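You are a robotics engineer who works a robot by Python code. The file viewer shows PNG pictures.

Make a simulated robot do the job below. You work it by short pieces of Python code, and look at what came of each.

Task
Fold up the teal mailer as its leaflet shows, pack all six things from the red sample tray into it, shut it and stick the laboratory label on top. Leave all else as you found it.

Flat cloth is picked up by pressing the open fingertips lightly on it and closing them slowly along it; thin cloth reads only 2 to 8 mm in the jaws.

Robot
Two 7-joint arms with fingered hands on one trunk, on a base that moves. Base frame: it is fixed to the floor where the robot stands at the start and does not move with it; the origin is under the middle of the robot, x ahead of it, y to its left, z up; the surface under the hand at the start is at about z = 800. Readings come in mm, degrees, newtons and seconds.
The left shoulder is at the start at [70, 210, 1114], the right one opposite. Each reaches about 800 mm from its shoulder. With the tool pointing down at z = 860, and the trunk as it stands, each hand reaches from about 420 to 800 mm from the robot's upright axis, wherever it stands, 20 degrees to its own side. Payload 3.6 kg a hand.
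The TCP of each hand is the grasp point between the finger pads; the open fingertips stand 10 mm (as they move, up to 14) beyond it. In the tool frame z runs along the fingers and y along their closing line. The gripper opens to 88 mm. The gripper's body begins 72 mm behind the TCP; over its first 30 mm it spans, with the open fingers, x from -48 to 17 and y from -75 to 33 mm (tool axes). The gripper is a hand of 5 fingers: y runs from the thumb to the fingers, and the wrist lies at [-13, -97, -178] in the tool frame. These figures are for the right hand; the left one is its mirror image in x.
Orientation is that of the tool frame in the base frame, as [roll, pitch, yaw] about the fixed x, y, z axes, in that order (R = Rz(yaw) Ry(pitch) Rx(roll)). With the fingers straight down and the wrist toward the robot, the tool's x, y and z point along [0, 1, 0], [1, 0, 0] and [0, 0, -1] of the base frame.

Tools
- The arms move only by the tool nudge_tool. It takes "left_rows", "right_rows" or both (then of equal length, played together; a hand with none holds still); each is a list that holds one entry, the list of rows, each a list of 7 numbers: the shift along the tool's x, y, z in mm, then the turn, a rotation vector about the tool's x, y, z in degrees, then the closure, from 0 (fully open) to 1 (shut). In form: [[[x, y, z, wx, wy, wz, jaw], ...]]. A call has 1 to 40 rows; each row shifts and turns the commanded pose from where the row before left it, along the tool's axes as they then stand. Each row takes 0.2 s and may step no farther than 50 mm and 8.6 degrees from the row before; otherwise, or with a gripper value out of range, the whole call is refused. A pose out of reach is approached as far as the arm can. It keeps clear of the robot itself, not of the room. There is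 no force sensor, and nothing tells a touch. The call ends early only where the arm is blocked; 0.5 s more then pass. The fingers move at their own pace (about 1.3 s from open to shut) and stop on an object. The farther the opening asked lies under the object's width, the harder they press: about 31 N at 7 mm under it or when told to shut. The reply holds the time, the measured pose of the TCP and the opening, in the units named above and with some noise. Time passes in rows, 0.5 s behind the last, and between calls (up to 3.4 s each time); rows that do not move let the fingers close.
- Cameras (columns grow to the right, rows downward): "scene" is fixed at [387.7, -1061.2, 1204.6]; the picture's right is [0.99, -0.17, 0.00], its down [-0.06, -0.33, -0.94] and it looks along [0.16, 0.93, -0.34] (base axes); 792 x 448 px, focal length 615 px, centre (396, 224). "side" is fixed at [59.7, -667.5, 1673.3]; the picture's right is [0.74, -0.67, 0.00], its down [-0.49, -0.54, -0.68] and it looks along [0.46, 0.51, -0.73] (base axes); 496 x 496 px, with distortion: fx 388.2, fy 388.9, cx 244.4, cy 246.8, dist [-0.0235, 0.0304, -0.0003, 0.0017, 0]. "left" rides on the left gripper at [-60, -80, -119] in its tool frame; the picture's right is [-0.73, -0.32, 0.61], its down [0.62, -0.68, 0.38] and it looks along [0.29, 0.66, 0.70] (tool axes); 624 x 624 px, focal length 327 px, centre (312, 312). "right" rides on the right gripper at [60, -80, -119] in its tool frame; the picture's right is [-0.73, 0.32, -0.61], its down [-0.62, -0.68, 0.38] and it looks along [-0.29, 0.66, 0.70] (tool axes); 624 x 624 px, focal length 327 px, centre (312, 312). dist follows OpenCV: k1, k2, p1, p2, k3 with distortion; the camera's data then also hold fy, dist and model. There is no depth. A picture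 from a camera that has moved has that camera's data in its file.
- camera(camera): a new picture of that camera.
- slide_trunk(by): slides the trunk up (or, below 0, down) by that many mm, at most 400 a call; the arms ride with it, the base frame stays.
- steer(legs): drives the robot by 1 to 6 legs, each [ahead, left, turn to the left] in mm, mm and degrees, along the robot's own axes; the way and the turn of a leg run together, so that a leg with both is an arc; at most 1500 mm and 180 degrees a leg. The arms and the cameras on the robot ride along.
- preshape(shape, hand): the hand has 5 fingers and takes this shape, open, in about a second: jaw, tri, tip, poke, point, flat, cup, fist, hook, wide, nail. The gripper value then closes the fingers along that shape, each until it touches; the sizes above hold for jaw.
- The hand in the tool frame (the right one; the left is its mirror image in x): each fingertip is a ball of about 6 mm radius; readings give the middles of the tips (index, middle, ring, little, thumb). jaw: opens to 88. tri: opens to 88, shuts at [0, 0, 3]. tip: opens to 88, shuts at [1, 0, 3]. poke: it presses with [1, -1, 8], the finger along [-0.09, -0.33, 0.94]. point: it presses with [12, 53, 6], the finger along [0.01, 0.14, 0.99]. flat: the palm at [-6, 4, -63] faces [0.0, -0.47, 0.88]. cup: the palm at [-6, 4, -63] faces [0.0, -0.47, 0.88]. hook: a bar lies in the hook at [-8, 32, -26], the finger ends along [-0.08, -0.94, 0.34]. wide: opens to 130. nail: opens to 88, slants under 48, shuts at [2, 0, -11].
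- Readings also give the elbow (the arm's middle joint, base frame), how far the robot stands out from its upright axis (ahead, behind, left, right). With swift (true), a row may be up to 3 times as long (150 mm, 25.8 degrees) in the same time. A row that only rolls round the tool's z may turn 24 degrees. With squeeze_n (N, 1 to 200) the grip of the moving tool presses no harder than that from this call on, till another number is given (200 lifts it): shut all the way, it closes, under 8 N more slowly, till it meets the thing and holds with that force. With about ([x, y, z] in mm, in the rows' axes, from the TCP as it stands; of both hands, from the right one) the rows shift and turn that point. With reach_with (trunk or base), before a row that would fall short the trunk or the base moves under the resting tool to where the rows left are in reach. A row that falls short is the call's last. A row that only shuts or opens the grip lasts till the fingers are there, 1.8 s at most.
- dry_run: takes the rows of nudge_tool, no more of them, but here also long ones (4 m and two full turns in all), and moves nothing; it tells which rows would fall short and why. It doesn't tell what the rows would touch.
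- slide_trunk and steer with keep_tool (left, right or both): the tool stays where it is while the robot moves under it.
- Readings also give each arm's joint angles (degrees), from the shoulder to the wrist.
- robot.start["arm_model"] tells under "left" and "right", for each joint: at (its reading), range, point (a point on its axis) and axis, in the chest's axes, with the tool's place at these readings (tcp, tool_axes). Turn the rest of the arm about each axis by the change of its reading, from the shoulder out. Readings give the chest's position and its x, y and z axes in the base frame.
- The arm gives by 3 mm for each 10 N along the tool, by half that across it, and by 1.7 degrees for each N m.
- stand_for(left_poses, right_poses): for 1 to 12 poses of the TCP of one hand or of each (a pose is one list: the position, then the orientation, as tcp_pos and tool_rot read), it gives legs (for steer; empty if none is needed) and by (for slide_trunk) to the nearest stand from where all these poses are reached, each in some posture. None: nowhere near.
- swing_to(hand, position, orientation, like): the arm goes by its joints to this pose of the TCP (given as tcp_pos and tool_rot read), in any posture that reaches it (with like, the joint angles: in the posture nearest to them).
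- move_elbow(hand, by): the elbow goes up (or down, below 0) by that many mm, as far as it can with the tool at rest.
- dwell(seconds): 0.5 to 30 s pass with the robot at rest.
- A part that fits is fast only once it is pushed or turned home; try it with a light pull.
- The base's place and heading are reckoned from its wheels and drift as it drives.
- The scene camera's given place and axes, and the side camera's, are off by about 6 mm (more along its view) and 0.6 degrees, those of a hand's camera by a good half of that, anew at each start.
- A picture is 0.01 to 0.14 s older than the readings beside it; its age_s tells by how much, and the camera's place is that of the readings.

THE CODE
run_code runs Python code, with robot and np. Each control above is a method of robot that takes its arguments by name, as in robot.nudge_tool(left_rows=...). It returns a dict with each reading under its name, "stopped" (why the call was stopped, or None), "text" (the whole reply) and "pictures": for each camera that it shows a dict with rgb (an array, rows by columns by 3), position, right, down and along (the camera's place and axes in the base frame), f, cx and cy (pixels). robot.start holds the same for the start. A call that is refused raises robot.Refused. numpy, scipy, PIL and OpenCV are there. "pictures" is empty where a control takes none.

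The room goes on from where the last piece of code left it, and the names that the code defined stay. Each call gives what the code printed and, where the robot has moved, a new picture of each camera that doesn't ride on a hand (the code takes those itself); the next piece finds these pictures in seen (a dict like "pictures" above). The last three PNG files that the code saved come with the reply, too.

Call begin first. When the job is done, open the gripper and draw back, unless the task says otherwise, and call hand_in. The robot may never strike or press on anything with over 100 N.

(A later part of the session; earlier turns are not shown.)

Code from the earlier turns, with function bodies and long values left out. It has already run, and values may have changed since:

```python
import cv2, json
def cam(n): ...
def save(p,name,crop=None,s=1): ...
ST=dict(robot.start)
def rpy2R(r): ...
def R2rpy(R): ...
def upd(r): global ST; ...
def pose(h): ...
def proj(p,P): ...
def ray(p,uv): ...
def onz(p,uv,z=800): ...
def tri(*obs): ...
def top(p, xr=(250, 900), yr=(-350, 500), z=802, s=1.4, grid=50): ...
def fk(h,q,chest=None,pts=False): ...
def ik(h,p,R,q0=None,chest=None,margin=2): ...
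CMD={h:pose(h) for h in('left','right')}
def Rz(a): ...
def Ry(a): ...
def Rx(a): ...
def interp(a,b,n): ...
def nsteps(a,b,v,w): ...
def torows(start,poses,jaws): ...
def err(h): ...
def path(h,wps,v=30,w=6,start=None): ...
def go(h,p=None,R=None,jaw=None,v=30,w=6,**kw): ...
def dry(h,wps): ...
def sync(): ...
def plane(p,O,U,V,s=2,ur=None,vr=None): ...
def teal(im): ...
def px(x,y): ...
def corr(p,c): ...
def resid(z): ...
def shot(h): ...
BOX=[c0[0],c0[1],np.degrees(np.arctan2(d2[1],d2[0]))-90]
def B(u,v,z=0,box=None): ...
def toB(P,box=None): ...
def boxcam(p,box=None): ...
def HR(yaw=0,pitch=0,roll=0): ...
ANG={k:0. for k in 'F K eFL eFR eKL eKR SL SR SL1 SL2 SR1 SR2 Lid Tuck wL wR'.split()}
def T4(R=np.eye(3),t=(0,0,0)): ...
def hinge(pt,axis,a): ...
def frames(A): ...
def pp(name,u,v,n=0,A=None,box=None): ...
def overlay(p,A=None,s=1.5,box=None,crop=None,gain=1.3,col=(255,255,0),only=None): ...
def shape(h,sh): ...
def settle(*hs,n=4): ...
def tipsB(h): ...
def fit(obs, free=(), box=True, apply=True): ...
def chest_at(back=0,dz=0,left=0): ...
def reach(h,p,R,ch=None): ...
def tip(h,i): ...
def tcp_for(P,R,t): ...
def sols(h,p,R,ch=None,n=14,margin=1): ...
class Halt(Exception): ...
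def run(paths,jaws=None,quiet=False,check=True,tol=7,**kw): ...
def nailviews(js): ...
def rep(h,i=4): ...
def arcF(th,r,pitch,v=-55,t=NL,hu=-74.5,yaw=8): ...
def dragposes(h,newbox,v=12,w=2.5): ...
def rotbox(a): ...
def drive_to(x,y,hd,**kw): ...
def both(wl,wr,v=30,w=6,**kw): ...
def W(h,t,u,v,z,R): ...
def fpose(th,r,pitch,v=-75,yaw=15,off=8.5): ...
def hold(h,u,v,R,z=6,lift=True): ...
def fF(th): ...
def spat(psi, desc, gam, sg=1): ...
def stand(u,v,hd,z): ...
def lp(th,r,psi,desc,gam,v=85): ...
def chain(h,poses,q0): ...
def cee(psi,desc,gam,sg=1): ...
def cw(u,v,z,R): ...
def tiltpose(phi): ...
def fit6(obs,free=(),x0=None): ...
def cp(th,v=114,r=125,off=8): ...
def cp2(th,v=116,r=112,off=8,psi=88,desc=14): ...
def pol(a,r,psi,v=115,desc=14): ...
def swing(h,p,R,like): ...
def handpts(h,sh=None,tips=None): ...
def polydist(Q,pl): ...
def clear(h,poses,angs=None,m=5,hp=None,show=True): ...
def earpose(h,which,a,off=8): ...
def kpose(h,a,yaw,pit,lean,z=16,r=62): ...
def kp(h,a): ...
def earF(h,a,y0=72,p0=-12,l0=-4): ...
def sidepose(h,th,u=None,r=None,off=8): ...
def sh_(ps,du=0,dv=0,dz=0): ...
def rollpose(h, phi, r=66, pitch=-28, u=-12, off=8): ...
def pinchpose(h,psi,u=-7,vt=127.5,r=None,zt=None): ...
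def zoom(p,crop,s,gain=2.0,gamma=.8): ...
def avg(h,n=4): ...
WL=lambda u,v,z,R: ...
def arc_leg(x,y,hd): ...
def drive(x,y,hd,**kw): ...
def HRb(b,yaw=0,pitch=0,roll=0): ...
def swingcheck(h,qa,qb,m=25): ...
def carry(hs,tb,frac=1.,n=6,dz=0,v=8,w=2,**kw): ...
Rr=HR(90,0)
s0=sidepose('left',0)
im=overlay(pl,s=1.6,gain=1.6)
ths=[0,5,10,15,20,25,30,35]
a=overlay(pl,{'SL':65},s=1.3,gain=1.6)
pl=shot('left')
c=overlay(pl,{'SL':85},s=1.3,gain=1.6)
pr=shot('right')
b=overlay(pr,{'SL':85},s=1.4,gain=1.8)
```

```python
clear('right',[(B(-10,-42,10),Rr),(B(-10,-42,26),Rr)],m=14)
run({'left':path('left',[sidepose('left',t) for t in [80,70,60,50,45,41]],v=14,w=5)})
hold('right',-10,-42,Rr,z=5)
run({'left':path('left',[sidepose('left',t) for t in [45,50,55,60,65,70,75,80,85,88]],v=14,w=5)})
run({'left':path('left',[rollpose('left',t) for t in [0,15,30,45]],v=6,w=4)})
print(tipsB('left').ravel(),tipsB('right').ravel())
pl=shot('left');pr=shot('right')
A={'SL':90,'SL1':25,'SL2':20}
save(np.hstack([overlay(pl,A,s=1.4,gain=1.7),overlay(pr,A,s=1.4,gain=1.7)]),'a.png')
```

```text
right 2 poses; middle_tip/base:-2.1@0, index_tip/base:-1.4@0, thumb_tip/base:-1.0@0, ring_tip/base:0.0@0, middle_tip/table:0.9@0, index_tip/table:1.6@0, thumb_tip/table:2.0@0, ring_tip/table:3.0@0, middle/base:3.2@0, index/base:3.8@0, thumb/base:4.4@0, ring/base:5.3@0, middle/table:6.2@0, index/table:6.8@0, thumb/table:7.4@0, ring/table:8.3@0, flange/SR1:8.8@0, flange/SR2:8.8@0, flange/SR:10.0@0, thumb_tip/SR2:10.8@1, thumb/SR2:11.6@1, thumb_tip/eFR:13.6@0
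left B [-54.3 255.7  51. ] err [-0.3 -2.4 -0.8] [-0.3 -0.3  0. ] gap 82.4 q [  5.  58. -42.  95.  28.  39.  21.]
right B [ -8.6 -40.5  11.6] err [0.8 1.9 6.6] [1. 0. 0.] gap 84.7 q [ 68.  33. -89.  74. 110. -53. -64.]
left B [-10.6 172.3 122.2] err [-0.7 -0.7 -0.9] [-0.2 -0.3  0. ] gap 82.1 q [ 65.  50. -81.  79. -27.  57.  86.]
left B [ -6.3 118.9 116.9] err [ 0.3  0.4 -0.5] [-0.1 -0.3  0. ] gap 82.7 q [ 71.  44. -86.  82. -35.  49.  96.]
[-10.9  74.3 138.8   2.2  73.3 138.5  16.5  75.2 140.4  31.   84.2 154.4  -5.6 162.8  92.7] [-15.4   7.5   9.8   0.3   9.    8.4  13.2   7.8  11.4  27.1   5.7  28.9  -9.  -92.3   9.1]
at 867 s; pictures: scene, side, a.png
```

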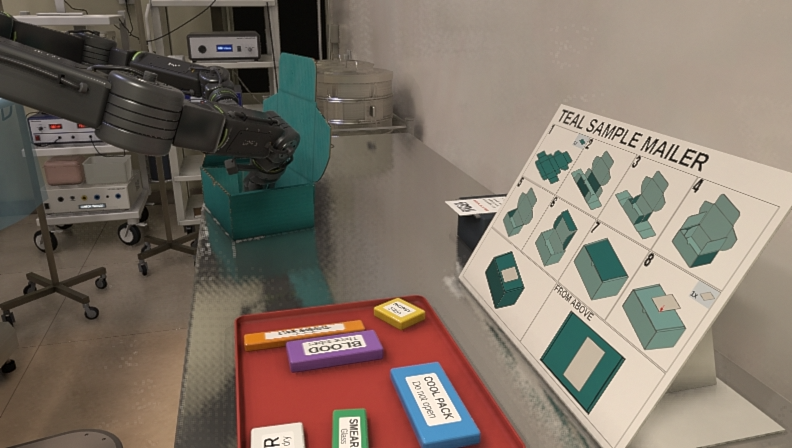

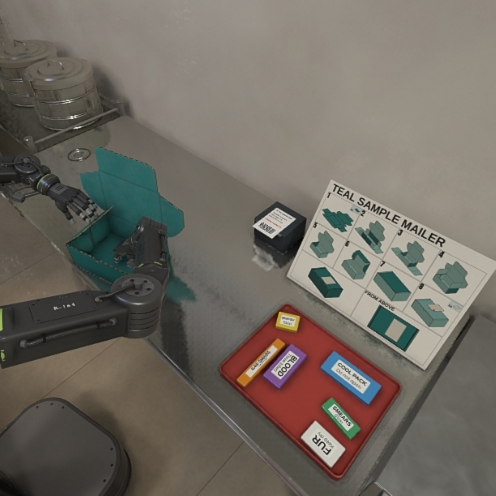

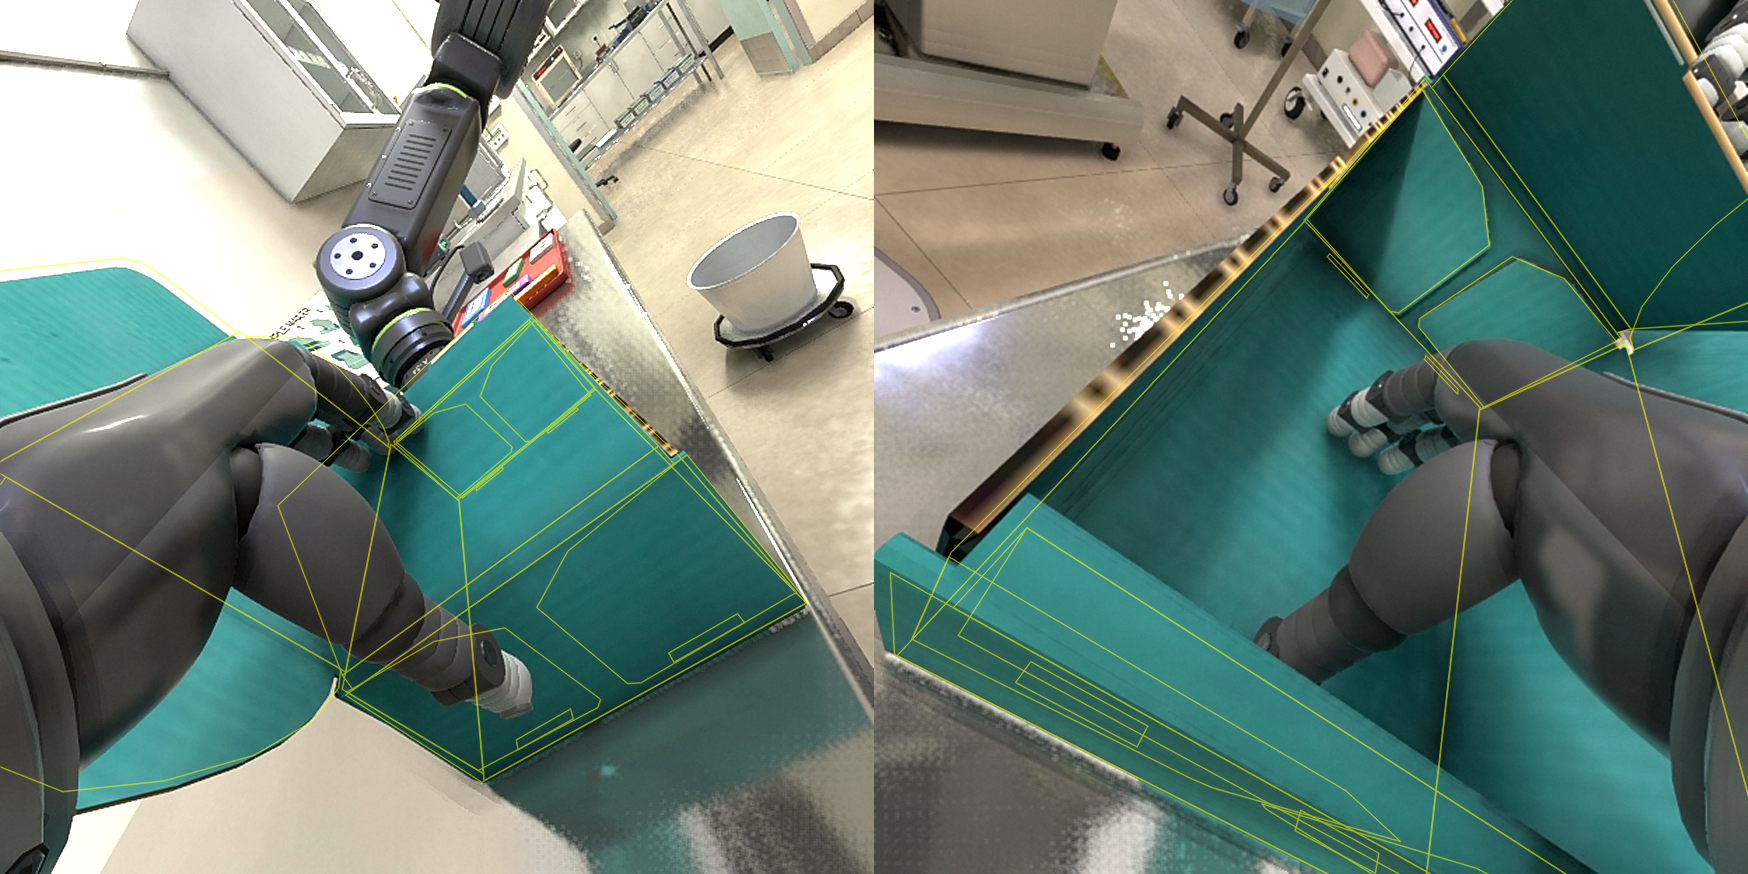

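```python
run({'left':path('left',[rollpose('left',t) for t in [60,75,90]],v=6,w=4)})
pr=shot('right');a=overlay(pr,{'SL':90,'SL1':50,'SL2':40},s=1.4,gain=1.7)
L=[pinchpose('left',s,vt=128.5) for s in [96,101,106,111,116,121]]
run({'left':[l[0] for l in L]},{'left':[l[1] for l in L]},squeeze_n=200);upd(robot.dwell(seconds=1.2))
print(ST['left_finger_gap'],88*(1-L[-1][1]),tipsB('left').ravel())
pl=shot('left');pr=shot('right')
A={'SL':90,'SL1':65,'SL2':56}
save(np.hstack([a,overlay(pr,A,s=1.4,gain=1.7)]),'a.png');save(overlay(pl,A,s=1.4,gain=1.7),'b.png')
```

```text
left B [-6.5 90.5 70.9] err [ 0.3 -0.3 -1.1] [-0.1 -0.3  0. ] gap 82.6 q [ 66.  38. -87.  77. -36.  46.  92.]
left B [-6.1 91.5 55.7] err [ 1.5 -1.5  2.4] [-0.3 -0.2  0.2] gap 77.8 q [ 74.  36. -97.  79. -45.  42. 104.]
76.6 62.33453312558153 [-11.1  50.5  63.1   2.3  49.3  64.2  18.4  53.6  66.2  30.2  57.6  77.5  -4.8 126.6  41.4]
at 874 s; pictures: scene, side, a.png, b.png
```

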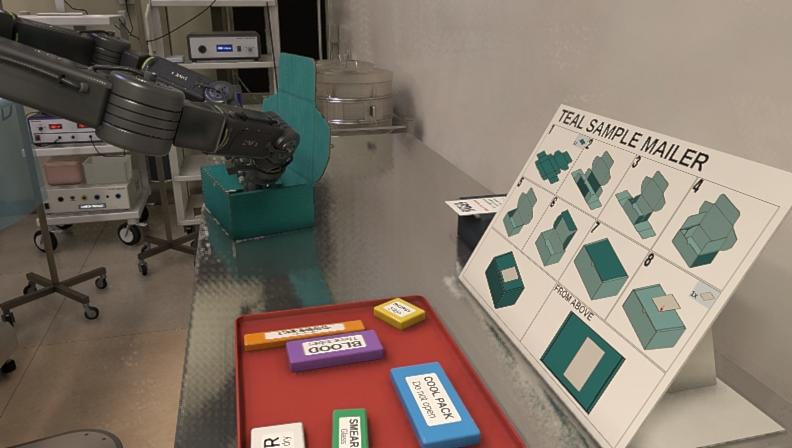

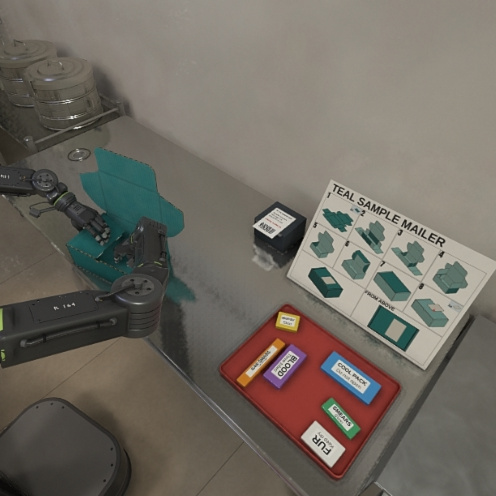

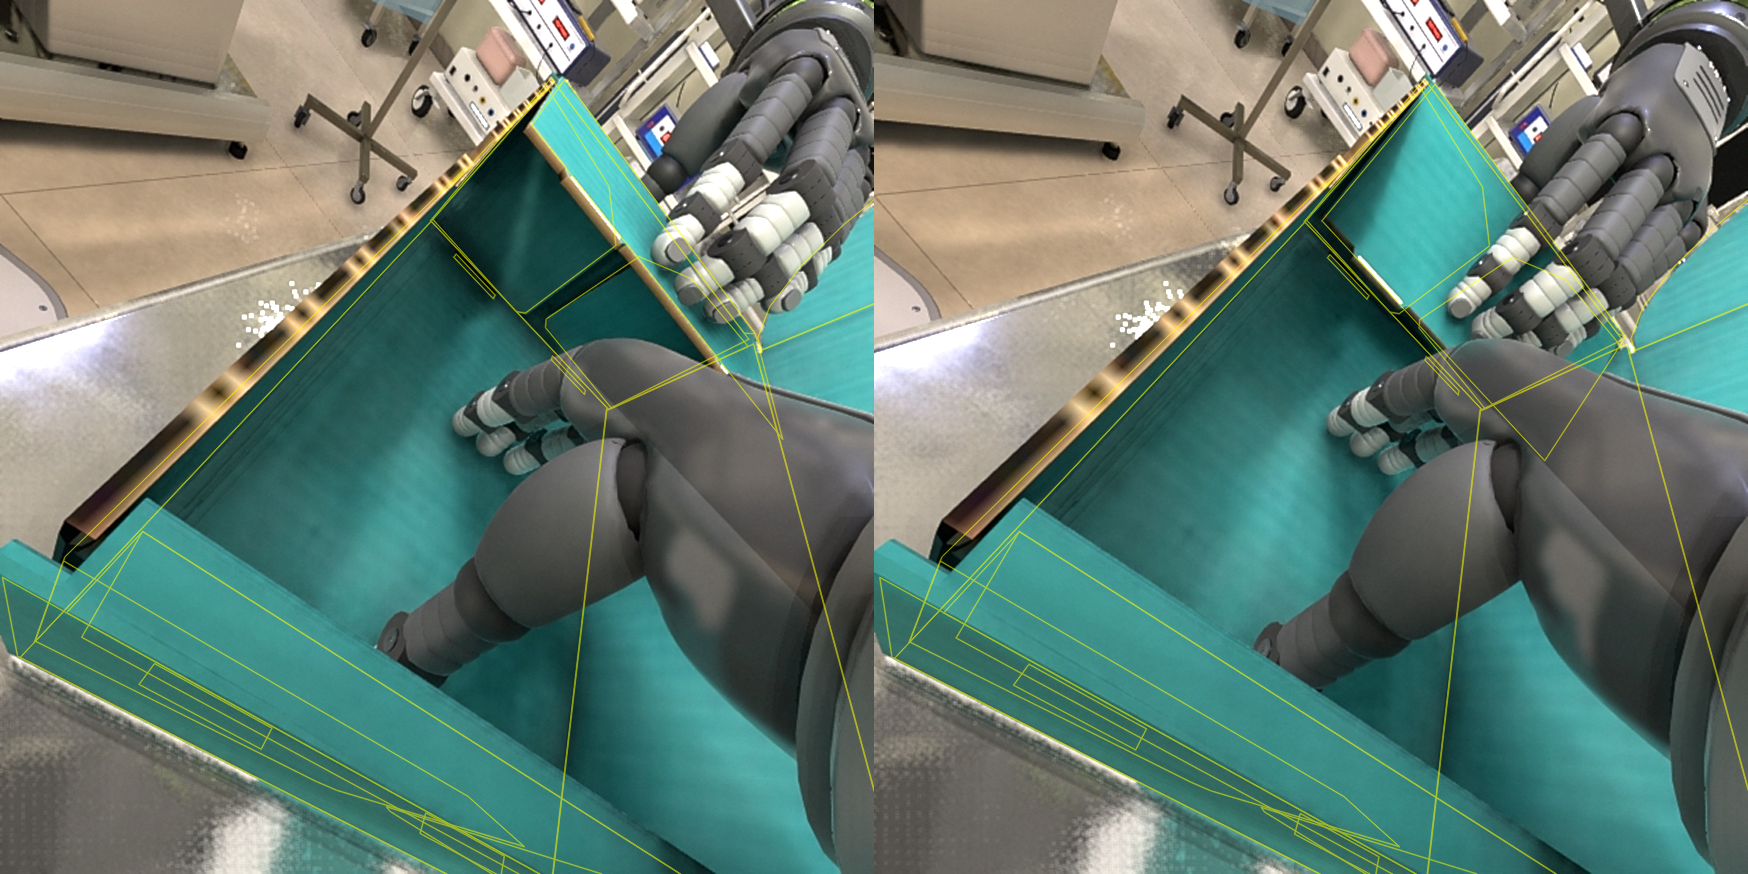

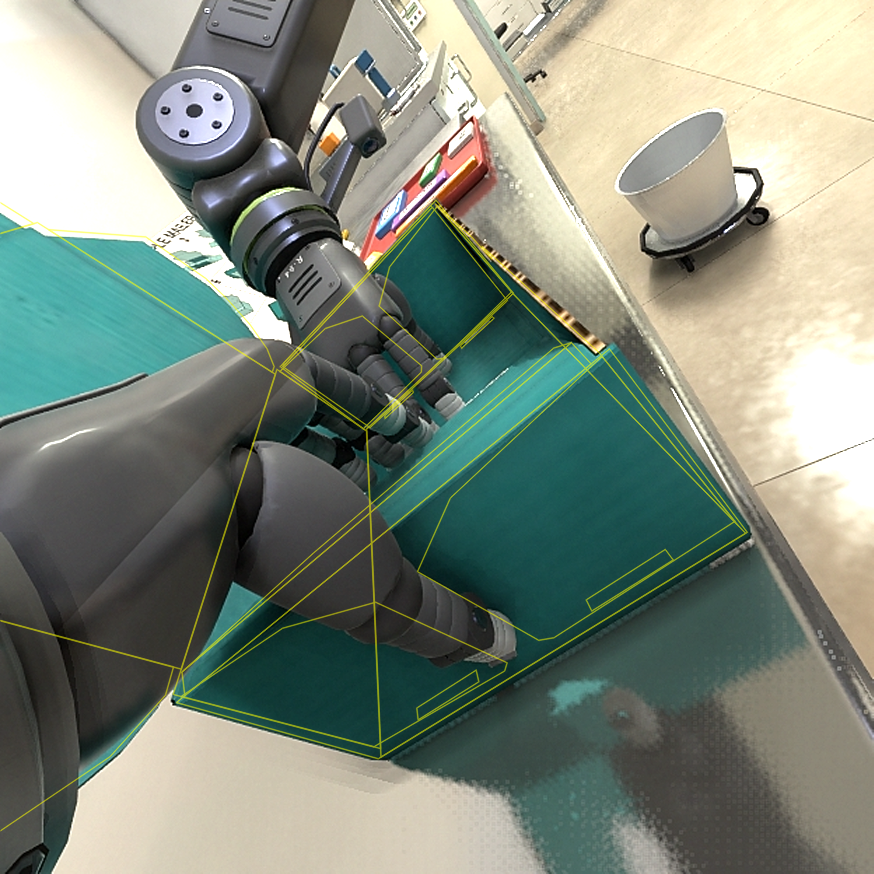

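```python
for s in [130,139,148,156,165]:
    q,j=pinchpose('left',s,vt=128.5)
    run({'left':path('left',[q],v=2.5)},{'left':j},quiet=True);upd(robot.dwell(seconds=1.5))
    print(s,round(88*(1-j),1),ST['left_finger_gap'],tipsB('left')[[0,1,4]].ravel(),err('left')[0])
    if ST['left_finger_gap']>88*(1-j)+20: break
pl=shot('left');pr=avg('right',2)
save(zoom(pr,(260,20,560,320),3.2,2.2),'a.png');save(zoom(pl,(100,150,580,560),2,1.8),'b.png')
```

```text
130 54.8 64.8 [-12.3  56.2  55.3   2.3  53.7  56.1  -8.5 126.   40.3] [ 1.1 -2.5  0.9]
139 46.5 43.8 [-13.7  70.8  49.1   1.1  70.2  49.7  -8.2 126.4  40.9] [-0.8 -1.   0.7]
148 38.3 34.6 [-12.   77.7  45.4   2.2  77.1  45.1  -7.1 126.1  42. ] [ 0.3 -1.5  0.4]
156 31.3 32.6 [-13.1  84.4  43.2   0.4  83.9  42.3  -7.8 127.2  41.5] [-0.8 -0.9 -0.5]
165 23.8 24.2 [-12.7  92.6  41.7   0.6  91.9  43.3  -6.8 124.6  42.5] [-0.1 -0.9 -0.2]
at 888 s; pictures: scene, side, a.png, b.png
```

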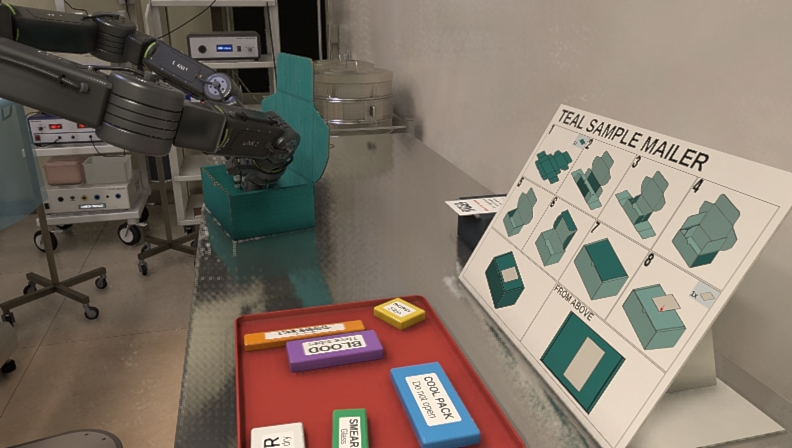

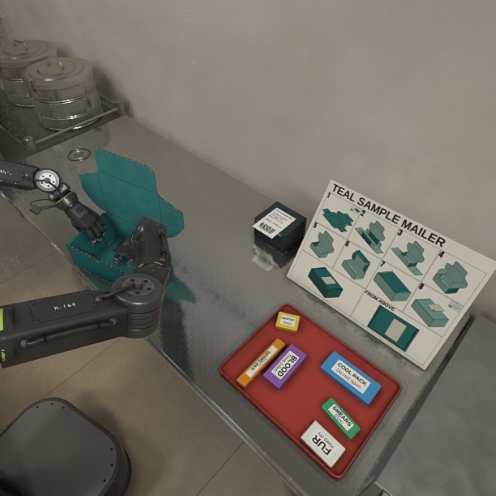

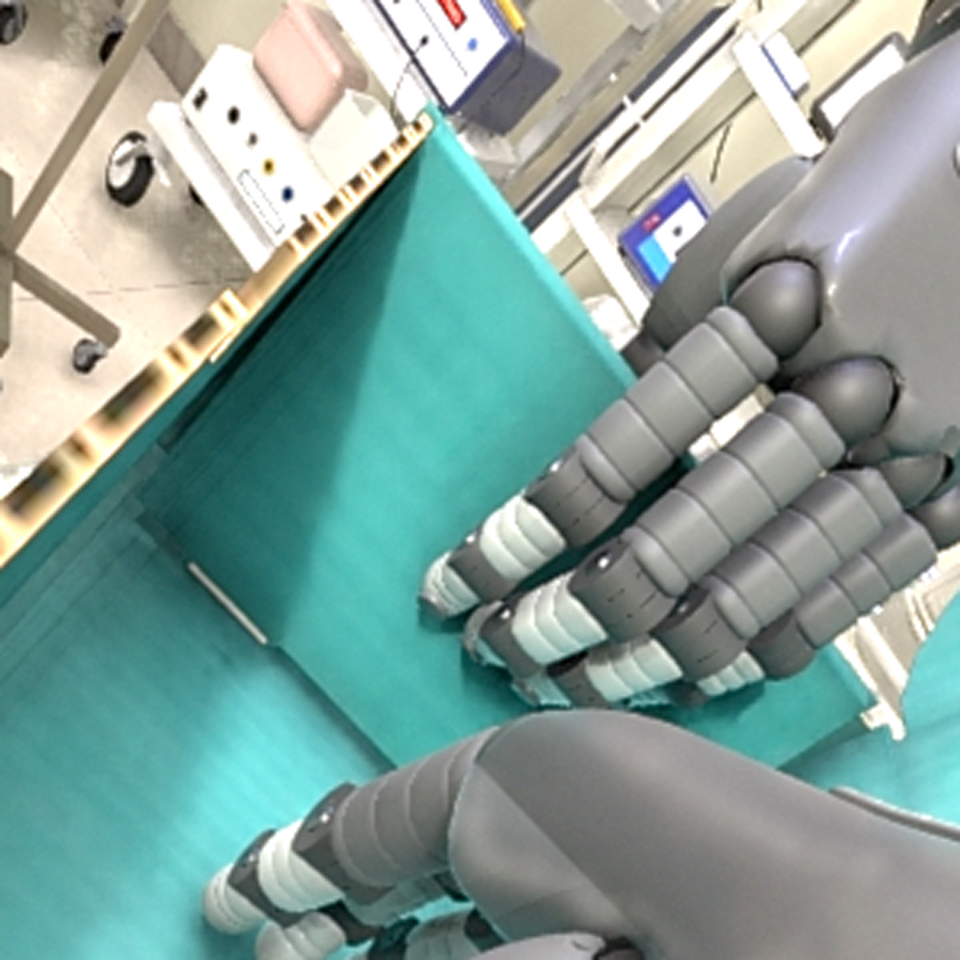

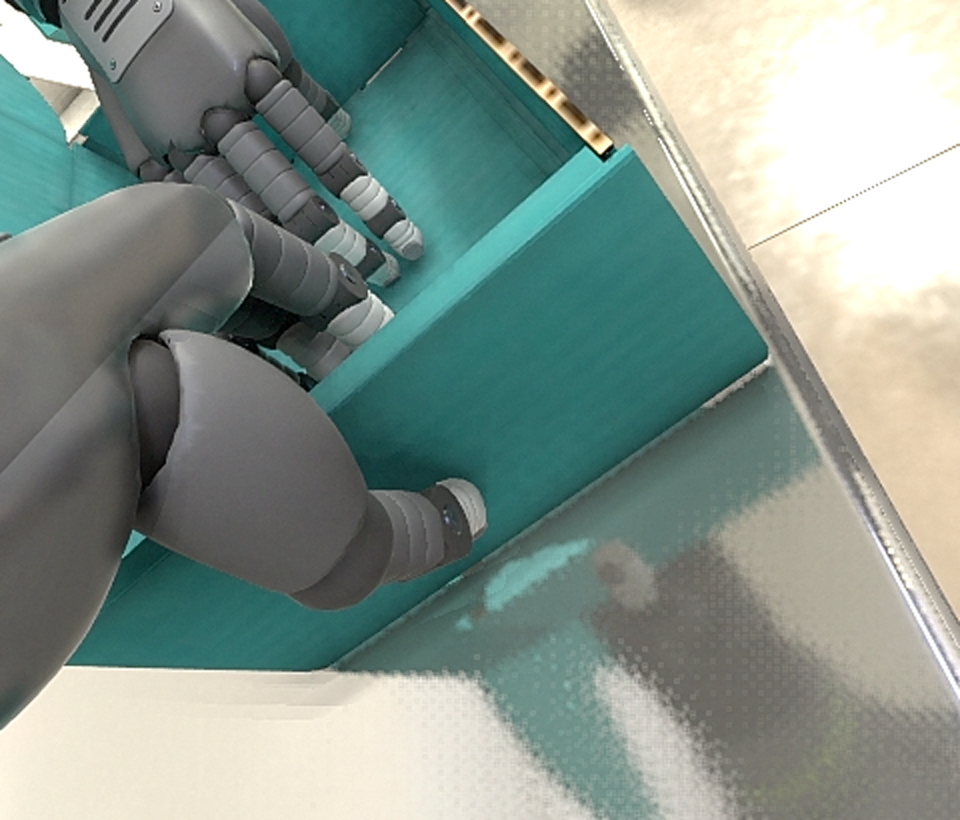

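```python
Rl=HR(-90,0)
go('left',B(-7,112.5,31),Rl,v=3)
go('left',B(-7,115,30),Rl,jaw=1-14/88,v=1);upd(robot.dwell(seconds=1.2));print(ST['left_finger_gap'])
pr=avg('right',2);a=zoom(pr,(280,40,420,270),4,2.4)
go('left',jaw=1.0,squeeze_n=15);upd(robot.dwell(seconds=1.5));print(ST['left_finger_gap'],tipsB('left').ravel())
pr=avg('right',2);b=zoom(pr,(280,40,420,270),4,2.4)
save(np.hstack([a,b]),'a.png')
```

```text
left B [ -5.6 110.6  31.9] err [ 2.  -1.4  0.9] [-0.3 -0.4  0. ] gap 23.3 q [  83.   32. -109.   79.  -56.   41.  118.]
left B [ -6.  114.2  30.1] err [ 1.2 -0.5  0.1] [-0.2 -0.5 -0.1] gap 12.6 q [  83.   32. -109.   79.  -57.   42.  118.]
12.2
left B [ -7.6 112.6  29.6] err [ 0.2 -2.5 -0.4] [ 0.1 -0.5 -0.1] gap 2.3 q [  83.   32. -109.   79.  -57.   42.  118.]
2.3 [-13.  104.6  25.8   1.7 104.4  26.2  15.7 103.6  29.3  28.3 105.1  38.2  -7.5 121.   27. ]
at 896 s; pictures: scene, side, a.png
```

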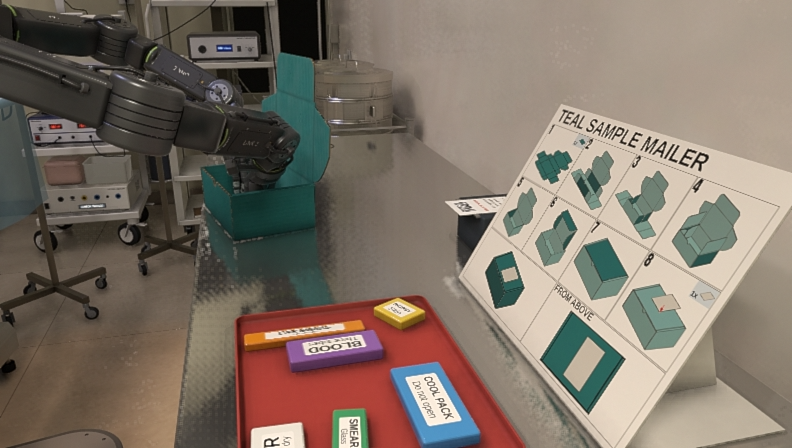

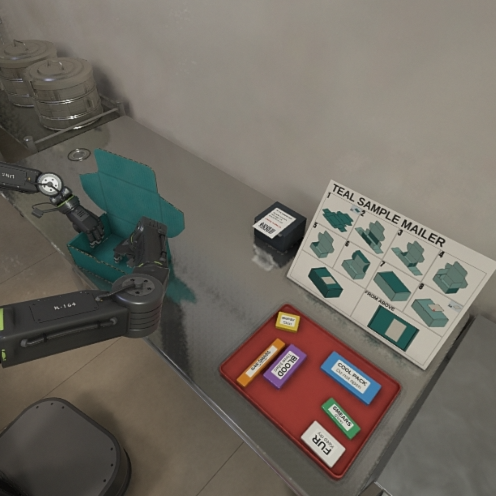

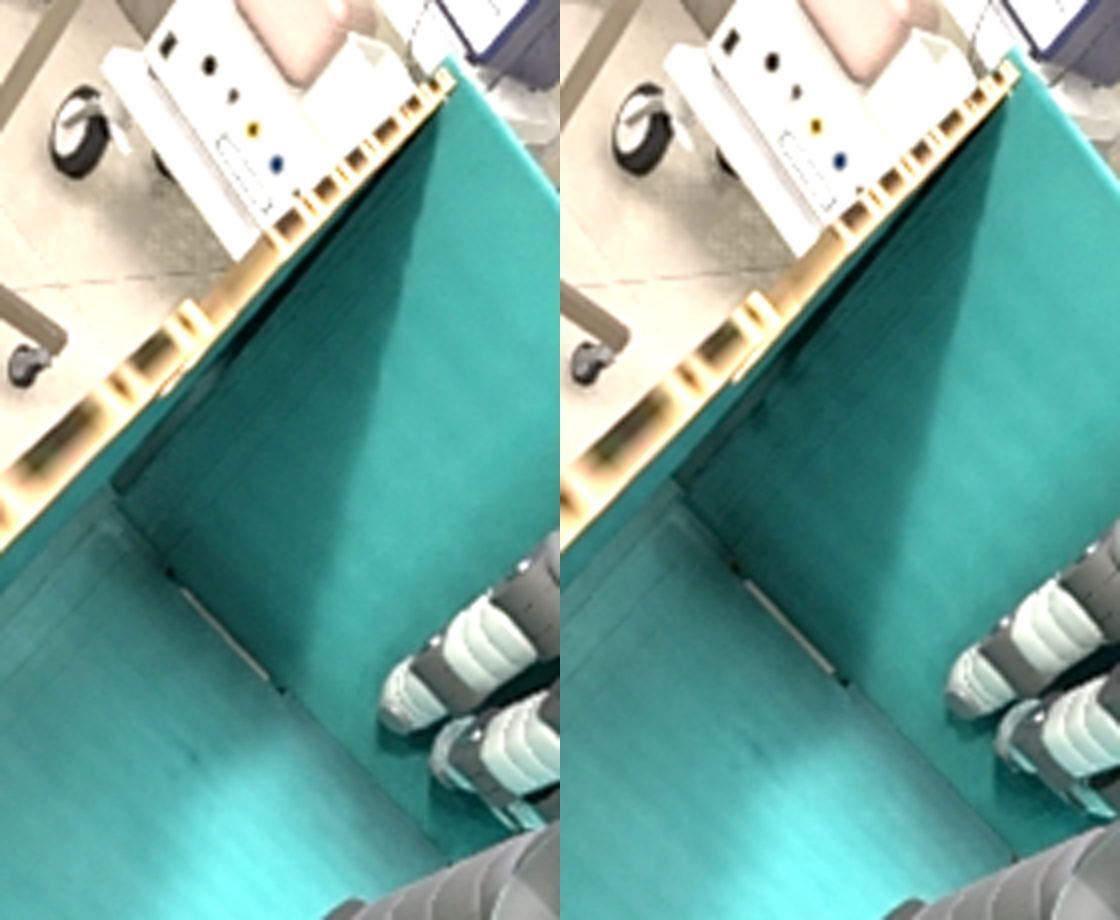

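```python
go('left',B(-7,114,18),Rl,v=2,tol=16,jaw=1.0,squeeze_n=8)
go('left',B(-7,114,7),Rl,v=1.5,tol=16)
go('left',jaw=1-26/88,tol=16);upd(robot.dwell(seconds=1.0))
pr=avg('right',2);a=zoom(pr,(280,40,420,270),4,2.4)
go('left',B(-7,115,24),Rl,v=2,tol=16);upd(robot.dwell(seconds=1.0))
pr=avg('right',2);b=zoom(pr,(280,40,420,270),4,2.4)
save(np.hstack([a,b]),'a.png')
```

```text
left B [ -7.  112.3  25.6] err [ 0.5 -1.6  7.6] [ 0.1 -0.7 -0.3] gap 2.5 q [  82.   32. -109.   78.  -57.   41.  117.]
left B [ -6.3 111.1  17. ] err [ 1.5 -2.5 10. ] [ 0.1 -0.9 -0.2] gap 3.0 q [  81.   31. -109.   78.  -57.   40.  116.]
left B [ -5.8 111.3  16. ] err [ 1.9 -2.2  9. ] [ 0.2 -1.3 -0.1] gap 24.0 q [  81.   31. -109.   78.  -57.   40.  117.]
left B [ -7.7 114.   23. ] err [-0.3 -1.2 -1. ] [-0.  -0.3  0. ] gap 23.9 q [  82.   32. -109.   79.  -57.   41.  118.]
at 907 s; pictures: scene, side, a.png
```

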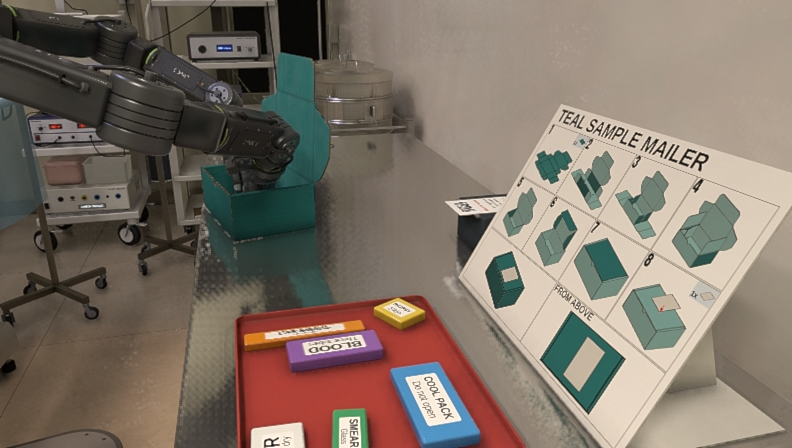

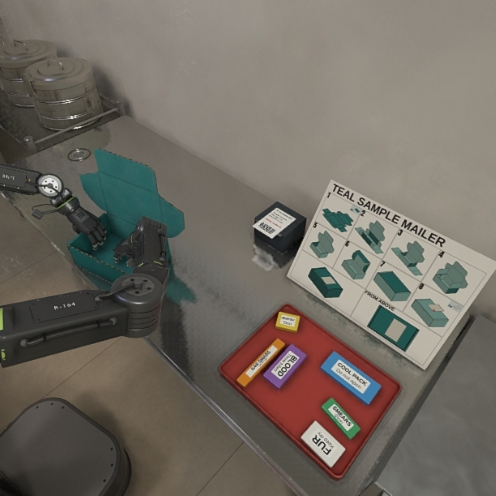

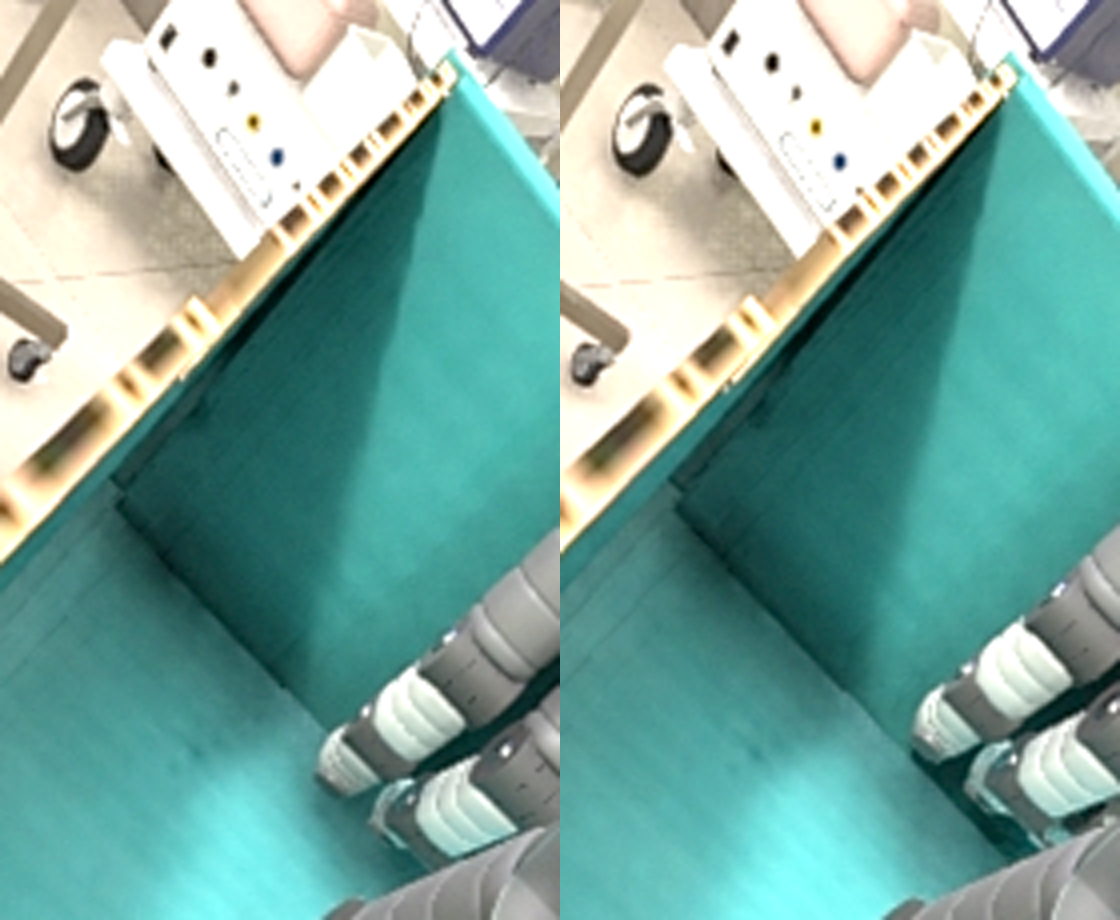

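```python
ANG.update(SL=90,SL1=90,SL2=90,eKL=90,eKR=90,eFR=90,eFL=90,F=90,K=89)
go('left',B(-7,115,115),Rl,v=12)
go('right',B(-10,-42,30),Rr,v=8)
go('right',B(-10,-60,115),Rr,v=18,jaw=1-26/88)
go('right',B(-7,-115,115),Rr,v=18)
go('left',B(-10,40,115),Rl,v=18)
go('left',B(-5,25,35),Rl,v=15)
pl=avg('left',4);save(zoom(pl,(120,30,440,350),3.2,2.4),'a.png');pr=shot('right');save(overlay(pr,s=1.5,gain=1.6),'b.png')
```

```text
left B [ -9.5 113.4 113. ] err [-1.8 -2.3 -2. ] [ 0.  -0.4  0.1] gap 23.9 q [  93.   36. -109.   87.  -56.   46.  125.]
right B [ -8.7 -41.3  30.5] err [1.  1.1 0.5] [0.1 0.  0.2] gap 85.6 q [ 70.  34. -89.  77. 109. -54. -61.]
right B [-10.1 -58.6 115.9] err [-0.5  1.3  0.9] [0.1 0.  0.2] gap 25.3 q [ 78.  39. -86.  84. 111. -61. -55.]
right B [  -7.  -115.6  116.5] err [ 0.2 -0.6  1.5] [ 0.2 -0.   0.1] gap 25.3 q [ 77.  45. -85.  83. 114. -64. -63.]
left B [ -9.9  38.6 114.5] err [ 0.6 -1.3 -0.5] [-0.  -0.3  0. ] gap 23.9 q [  94.   25. -110.   84.  -57.   43.  133.]
left B [-6.1 24.3 35.9] err [-0.8 -1.   0.9] [-0.  -0.3  0. ] gap 23.9 q [  84.   20. -111.   75.  -58.   38.  128.]
at 919 s; pictures: scene, side, a.png, b.png
```

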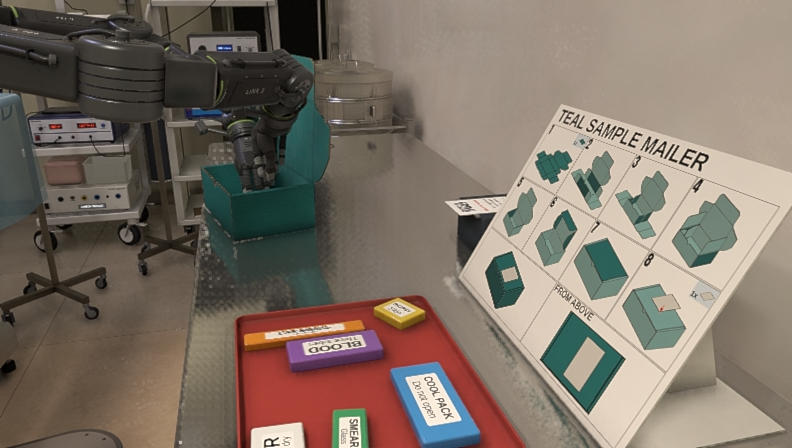

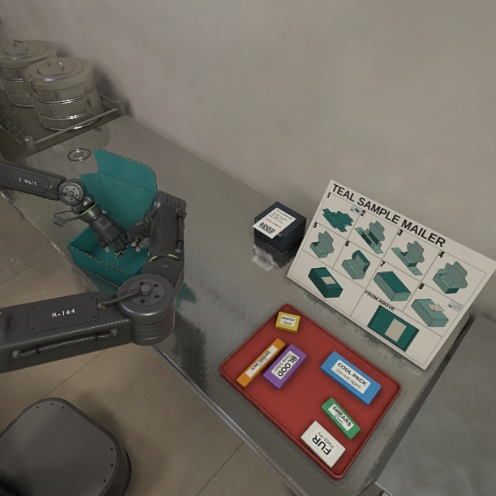

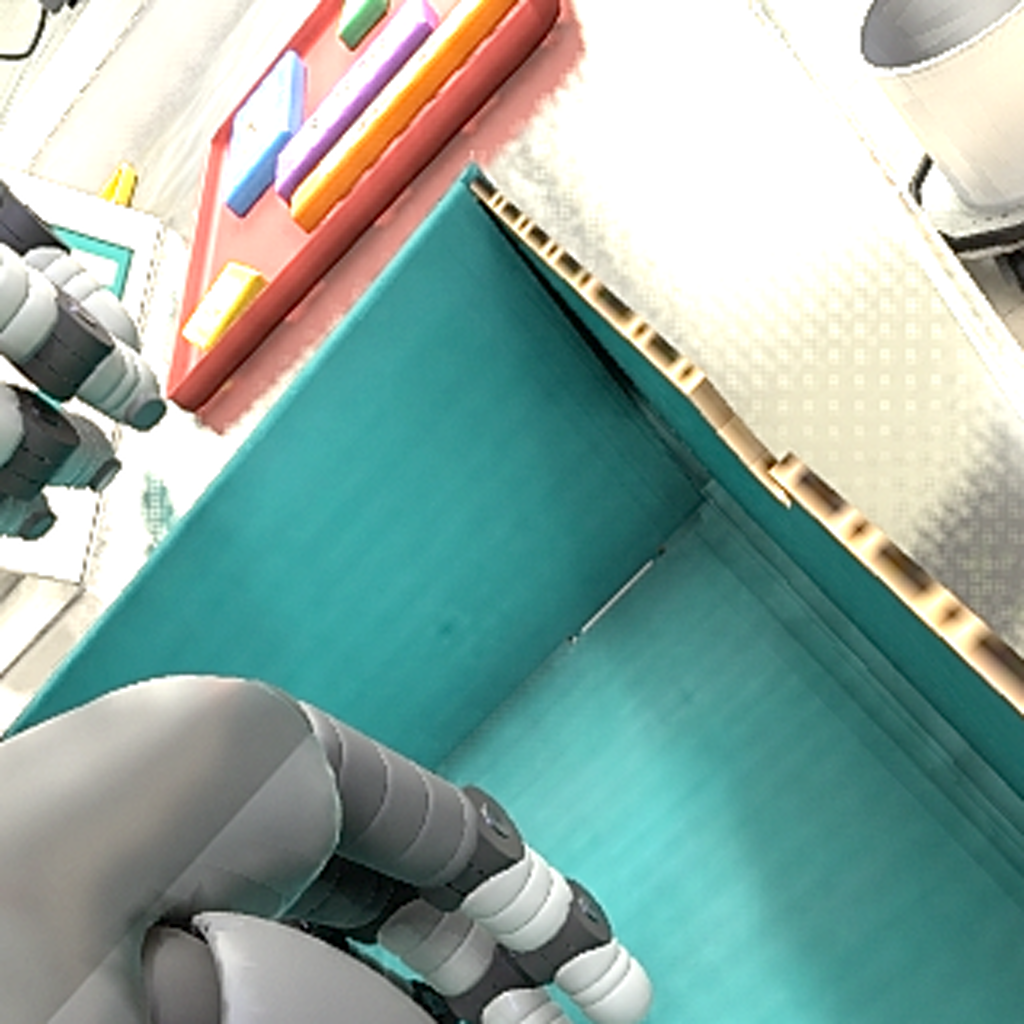

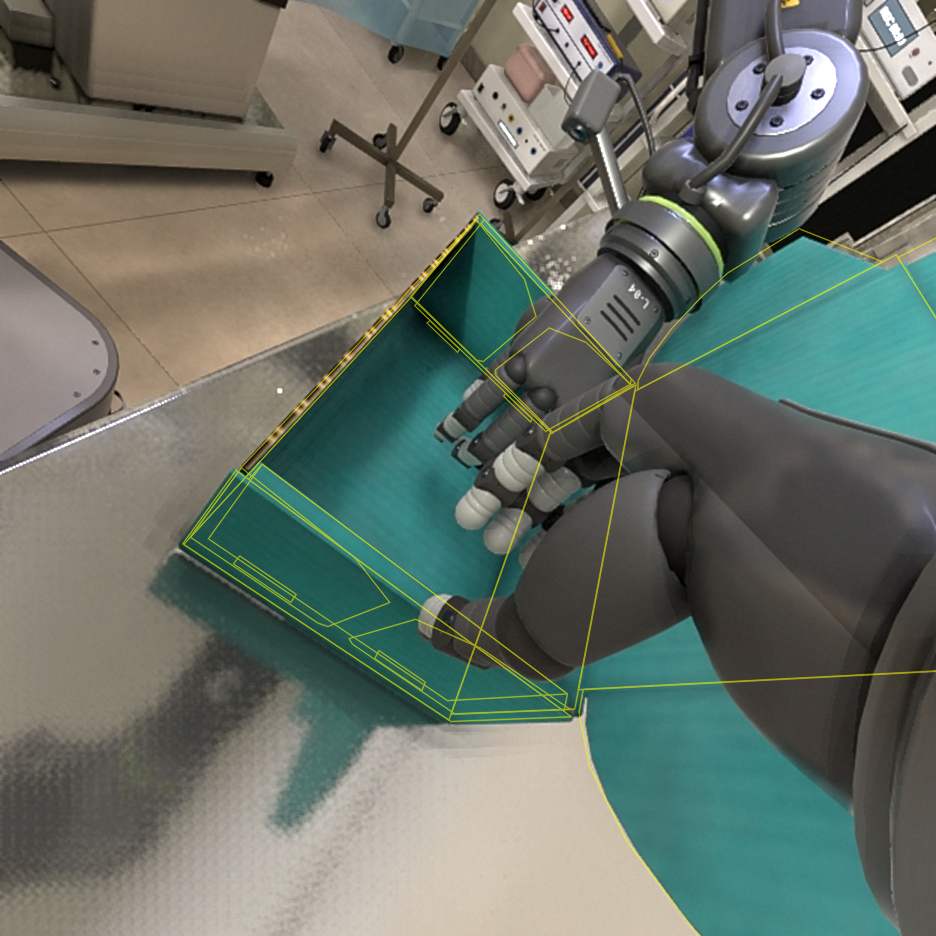

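```python
d=B(0,-2,0)-B(0,0,0);BOX[0]+=d[0];BOX[1]+=d[1]
go('right',B(-7,-115,24),Rr,v=12)
go('right',B(-7,-115,12),Rr,v=2,tol=16)
pl=avg('left',2);a=zoom(pl,(240,60,380,280),4,2.4)
go('right',jaw=1.0,squeeze_n=8,tol=16);upd(robot.dwell(seconds=1.5))
go('right',B(-7,-115,3),Rr,v=1.5,tol=17)
pl=avg('left',2);b=zoom(pl,(240,60,380,280),4,2.4)
go('right',jaw=1-26/88,tol=17);upd(robot.dwell(seconds=1.0))
go('right',B(-7,-115,26),Rr,v=2.5,tol=16);upd(robot.dwell(seconds=1.0))
pl=avg('left',2);c=zoom(pl,(240,60,380,280),4,2.4)
save(np.hstack([a,b,c]),'a.png')
```

```text
right B [  -6.4 -115.5   24.4] err [ 0.8 -0.3  0.4] [0.2 0.1 0.2] gap 25.3 q [ 69.  42. -86.  75. 113. -59. -71.]
right B [  -5.5 -113.4   17.3] err [1.  2.  5.3] [ 0.3 -0.4  0.2] gap 25.3 q [ 68.  41. -86.  74. 113. -58. -72.]
right B [  -5.4 -113.    17.2] err [0.9 2.4 5.2] [ 0.5 -0.5  0.3] gap 2.1 q [ 68.  41. -86.  74. 113. -58. -72.]
right B [  -4.9 -113.3   15.6] err [ 1.5  2.2 12.6] [ 0.4 -1.   0.4] gap 3.6 q [ 67.  40. -86.  74. 113. -58. -73.]
right B [  -4.6 -113.4   13.3] err [ 1.8  2.2 10.3] [ 0.8 -1.1  0.1] gap 27.2 q [ 67.  40. -86.  74. 113. -58. -73.]
right B [  -5.2 -115.1   27. ] err [1.8 0.4 1. ] [ 0.  -0.1  0.2] gap 27.0 q [ 68.  41. -85.  75. 112. -59. -71.]
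at 933 s; pictures: scene, side, a.png
```

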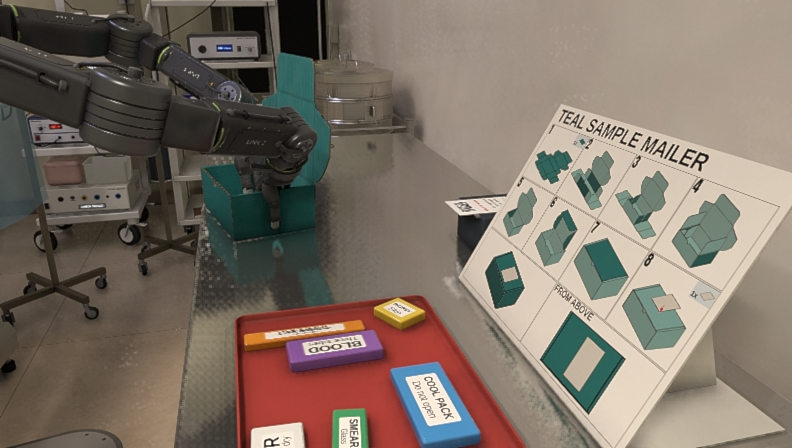

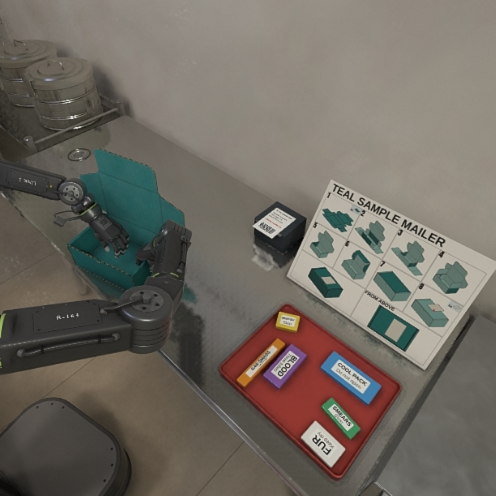

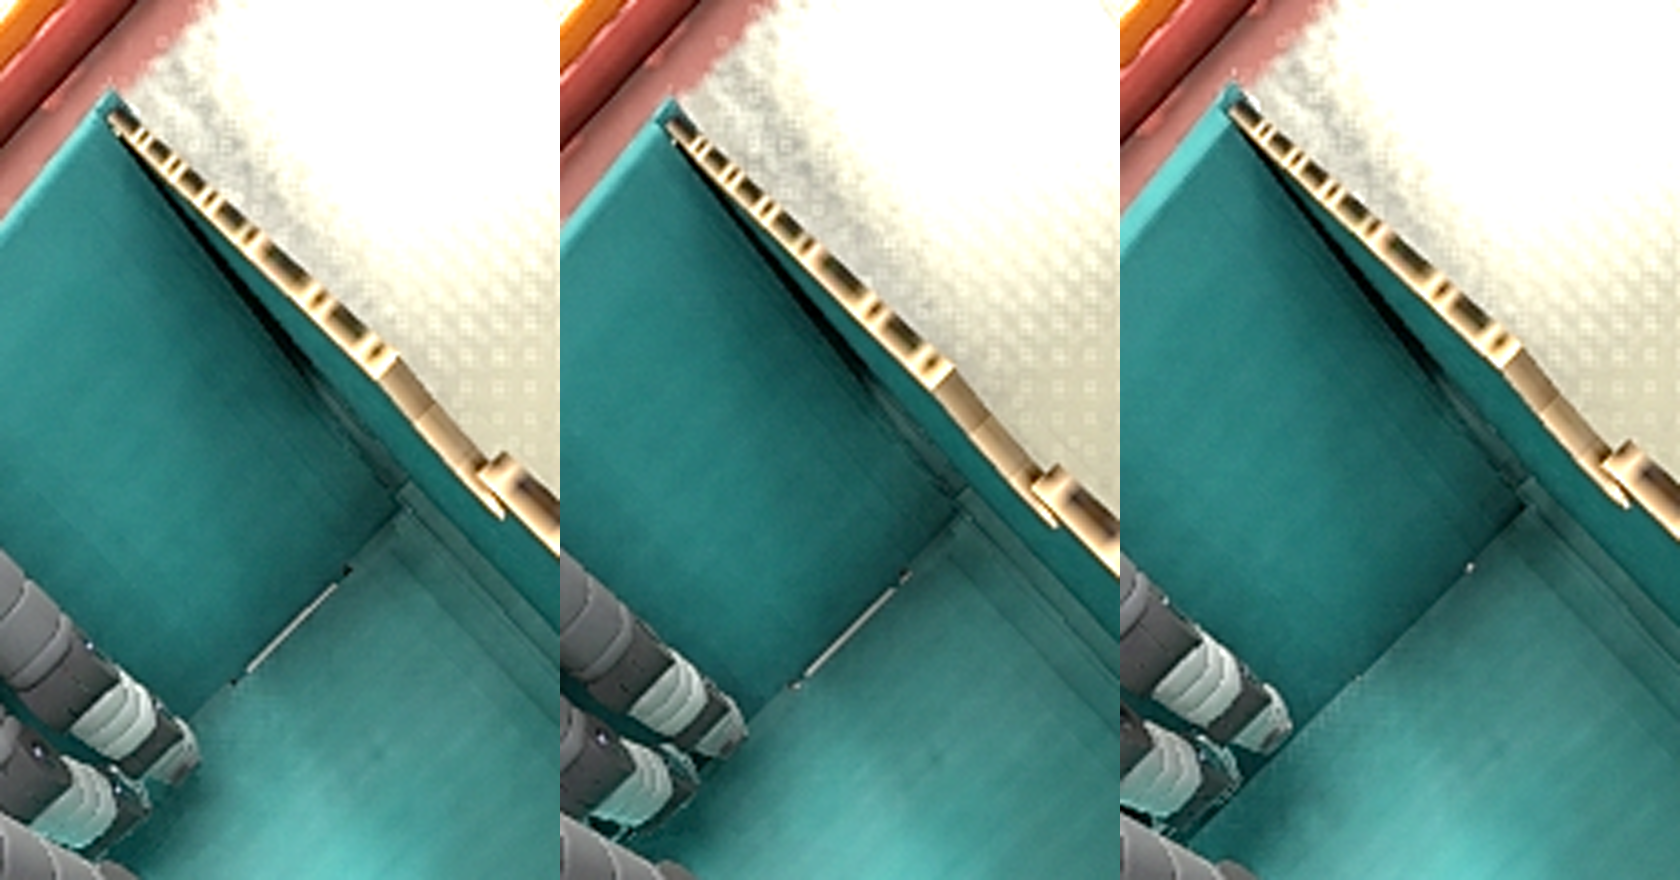

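```python
go('left',B(-5,30,115),Rl,v=18)
both([(B(-3,116,115),Rl),(B(-3,116,70),Rl)],[(B(-3,-115,70),Rr),(B(-3,-115,70),Rr)],v=14)
run({'left':[CMD['left']],'right':[CMD['right']]},{'left':1.0,'right':1.0},squeeze_n=12);upd(robot.dwell(seconds=1.5))
print(tipsB('left').ravel(),tipsB('right').ravel())
pl=avg('left',2);pr=avg('right',2)
save(np.hstack([overlay(pl,s=1.5,gain=1.6),overlay(pr,s=1.5,gain=1.6)]),'b.png')
print(toB(np.array(ST['robot x, y, heading'][:2]+[800])),ST['stands out'])
```

```text
left B [ -6.1  30.3 116.6] err [-1.1 -0.1  1.6] [-0.  -0.3 -0.1] gap 23.9 q [  94.   23. -109.   81.  -57.   43.  133.]
left B [ -2.5 116.   71.9] err [0.4 0.1 1.9] [-0.  -0.3 -0.1] gap 23.9 q [  88.   34. -109.   83.  -56.   44.  122.]
right B [  -3.2 -114.1   71.1] err [-0.4  0.8  1.1] [0.  0.  0.2] gap 27.0 q [ 73.  43. -85.  78. 113. -62. -67.]
left B [ -3.  114.   70.7] err [ 0.6 -1.9  0.7] [ 0.  -0.4 -0.2] gap 2.3 q [  88.   34. -109.   83.  -56.   44.  122.]
right B [  -3.4 -113.8   71.2] err [-0.7  1.1  1.2] [ 0.1 -0.1  0.5] gap 5.5 q [ 73.  43. -85.  78. 113. -62. -67.]
[ -7.6 106.3  66.3   5.7 105.3  67.   20.3 105.3  70.9  34.  105.5  80.5  -2.6 123.3  67.3] [  -7.7 -105.3   68.6    6.6 -106.2   68.6   20.7 -105.2   70.7   33.  -105.9   81.5   -3.6 -123.3   69. ]
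[-540.2   59.6    0. ] [606.0, 267.0, 433.0, 466.0]
at 941 s; pictures: scene, side, b.png
```

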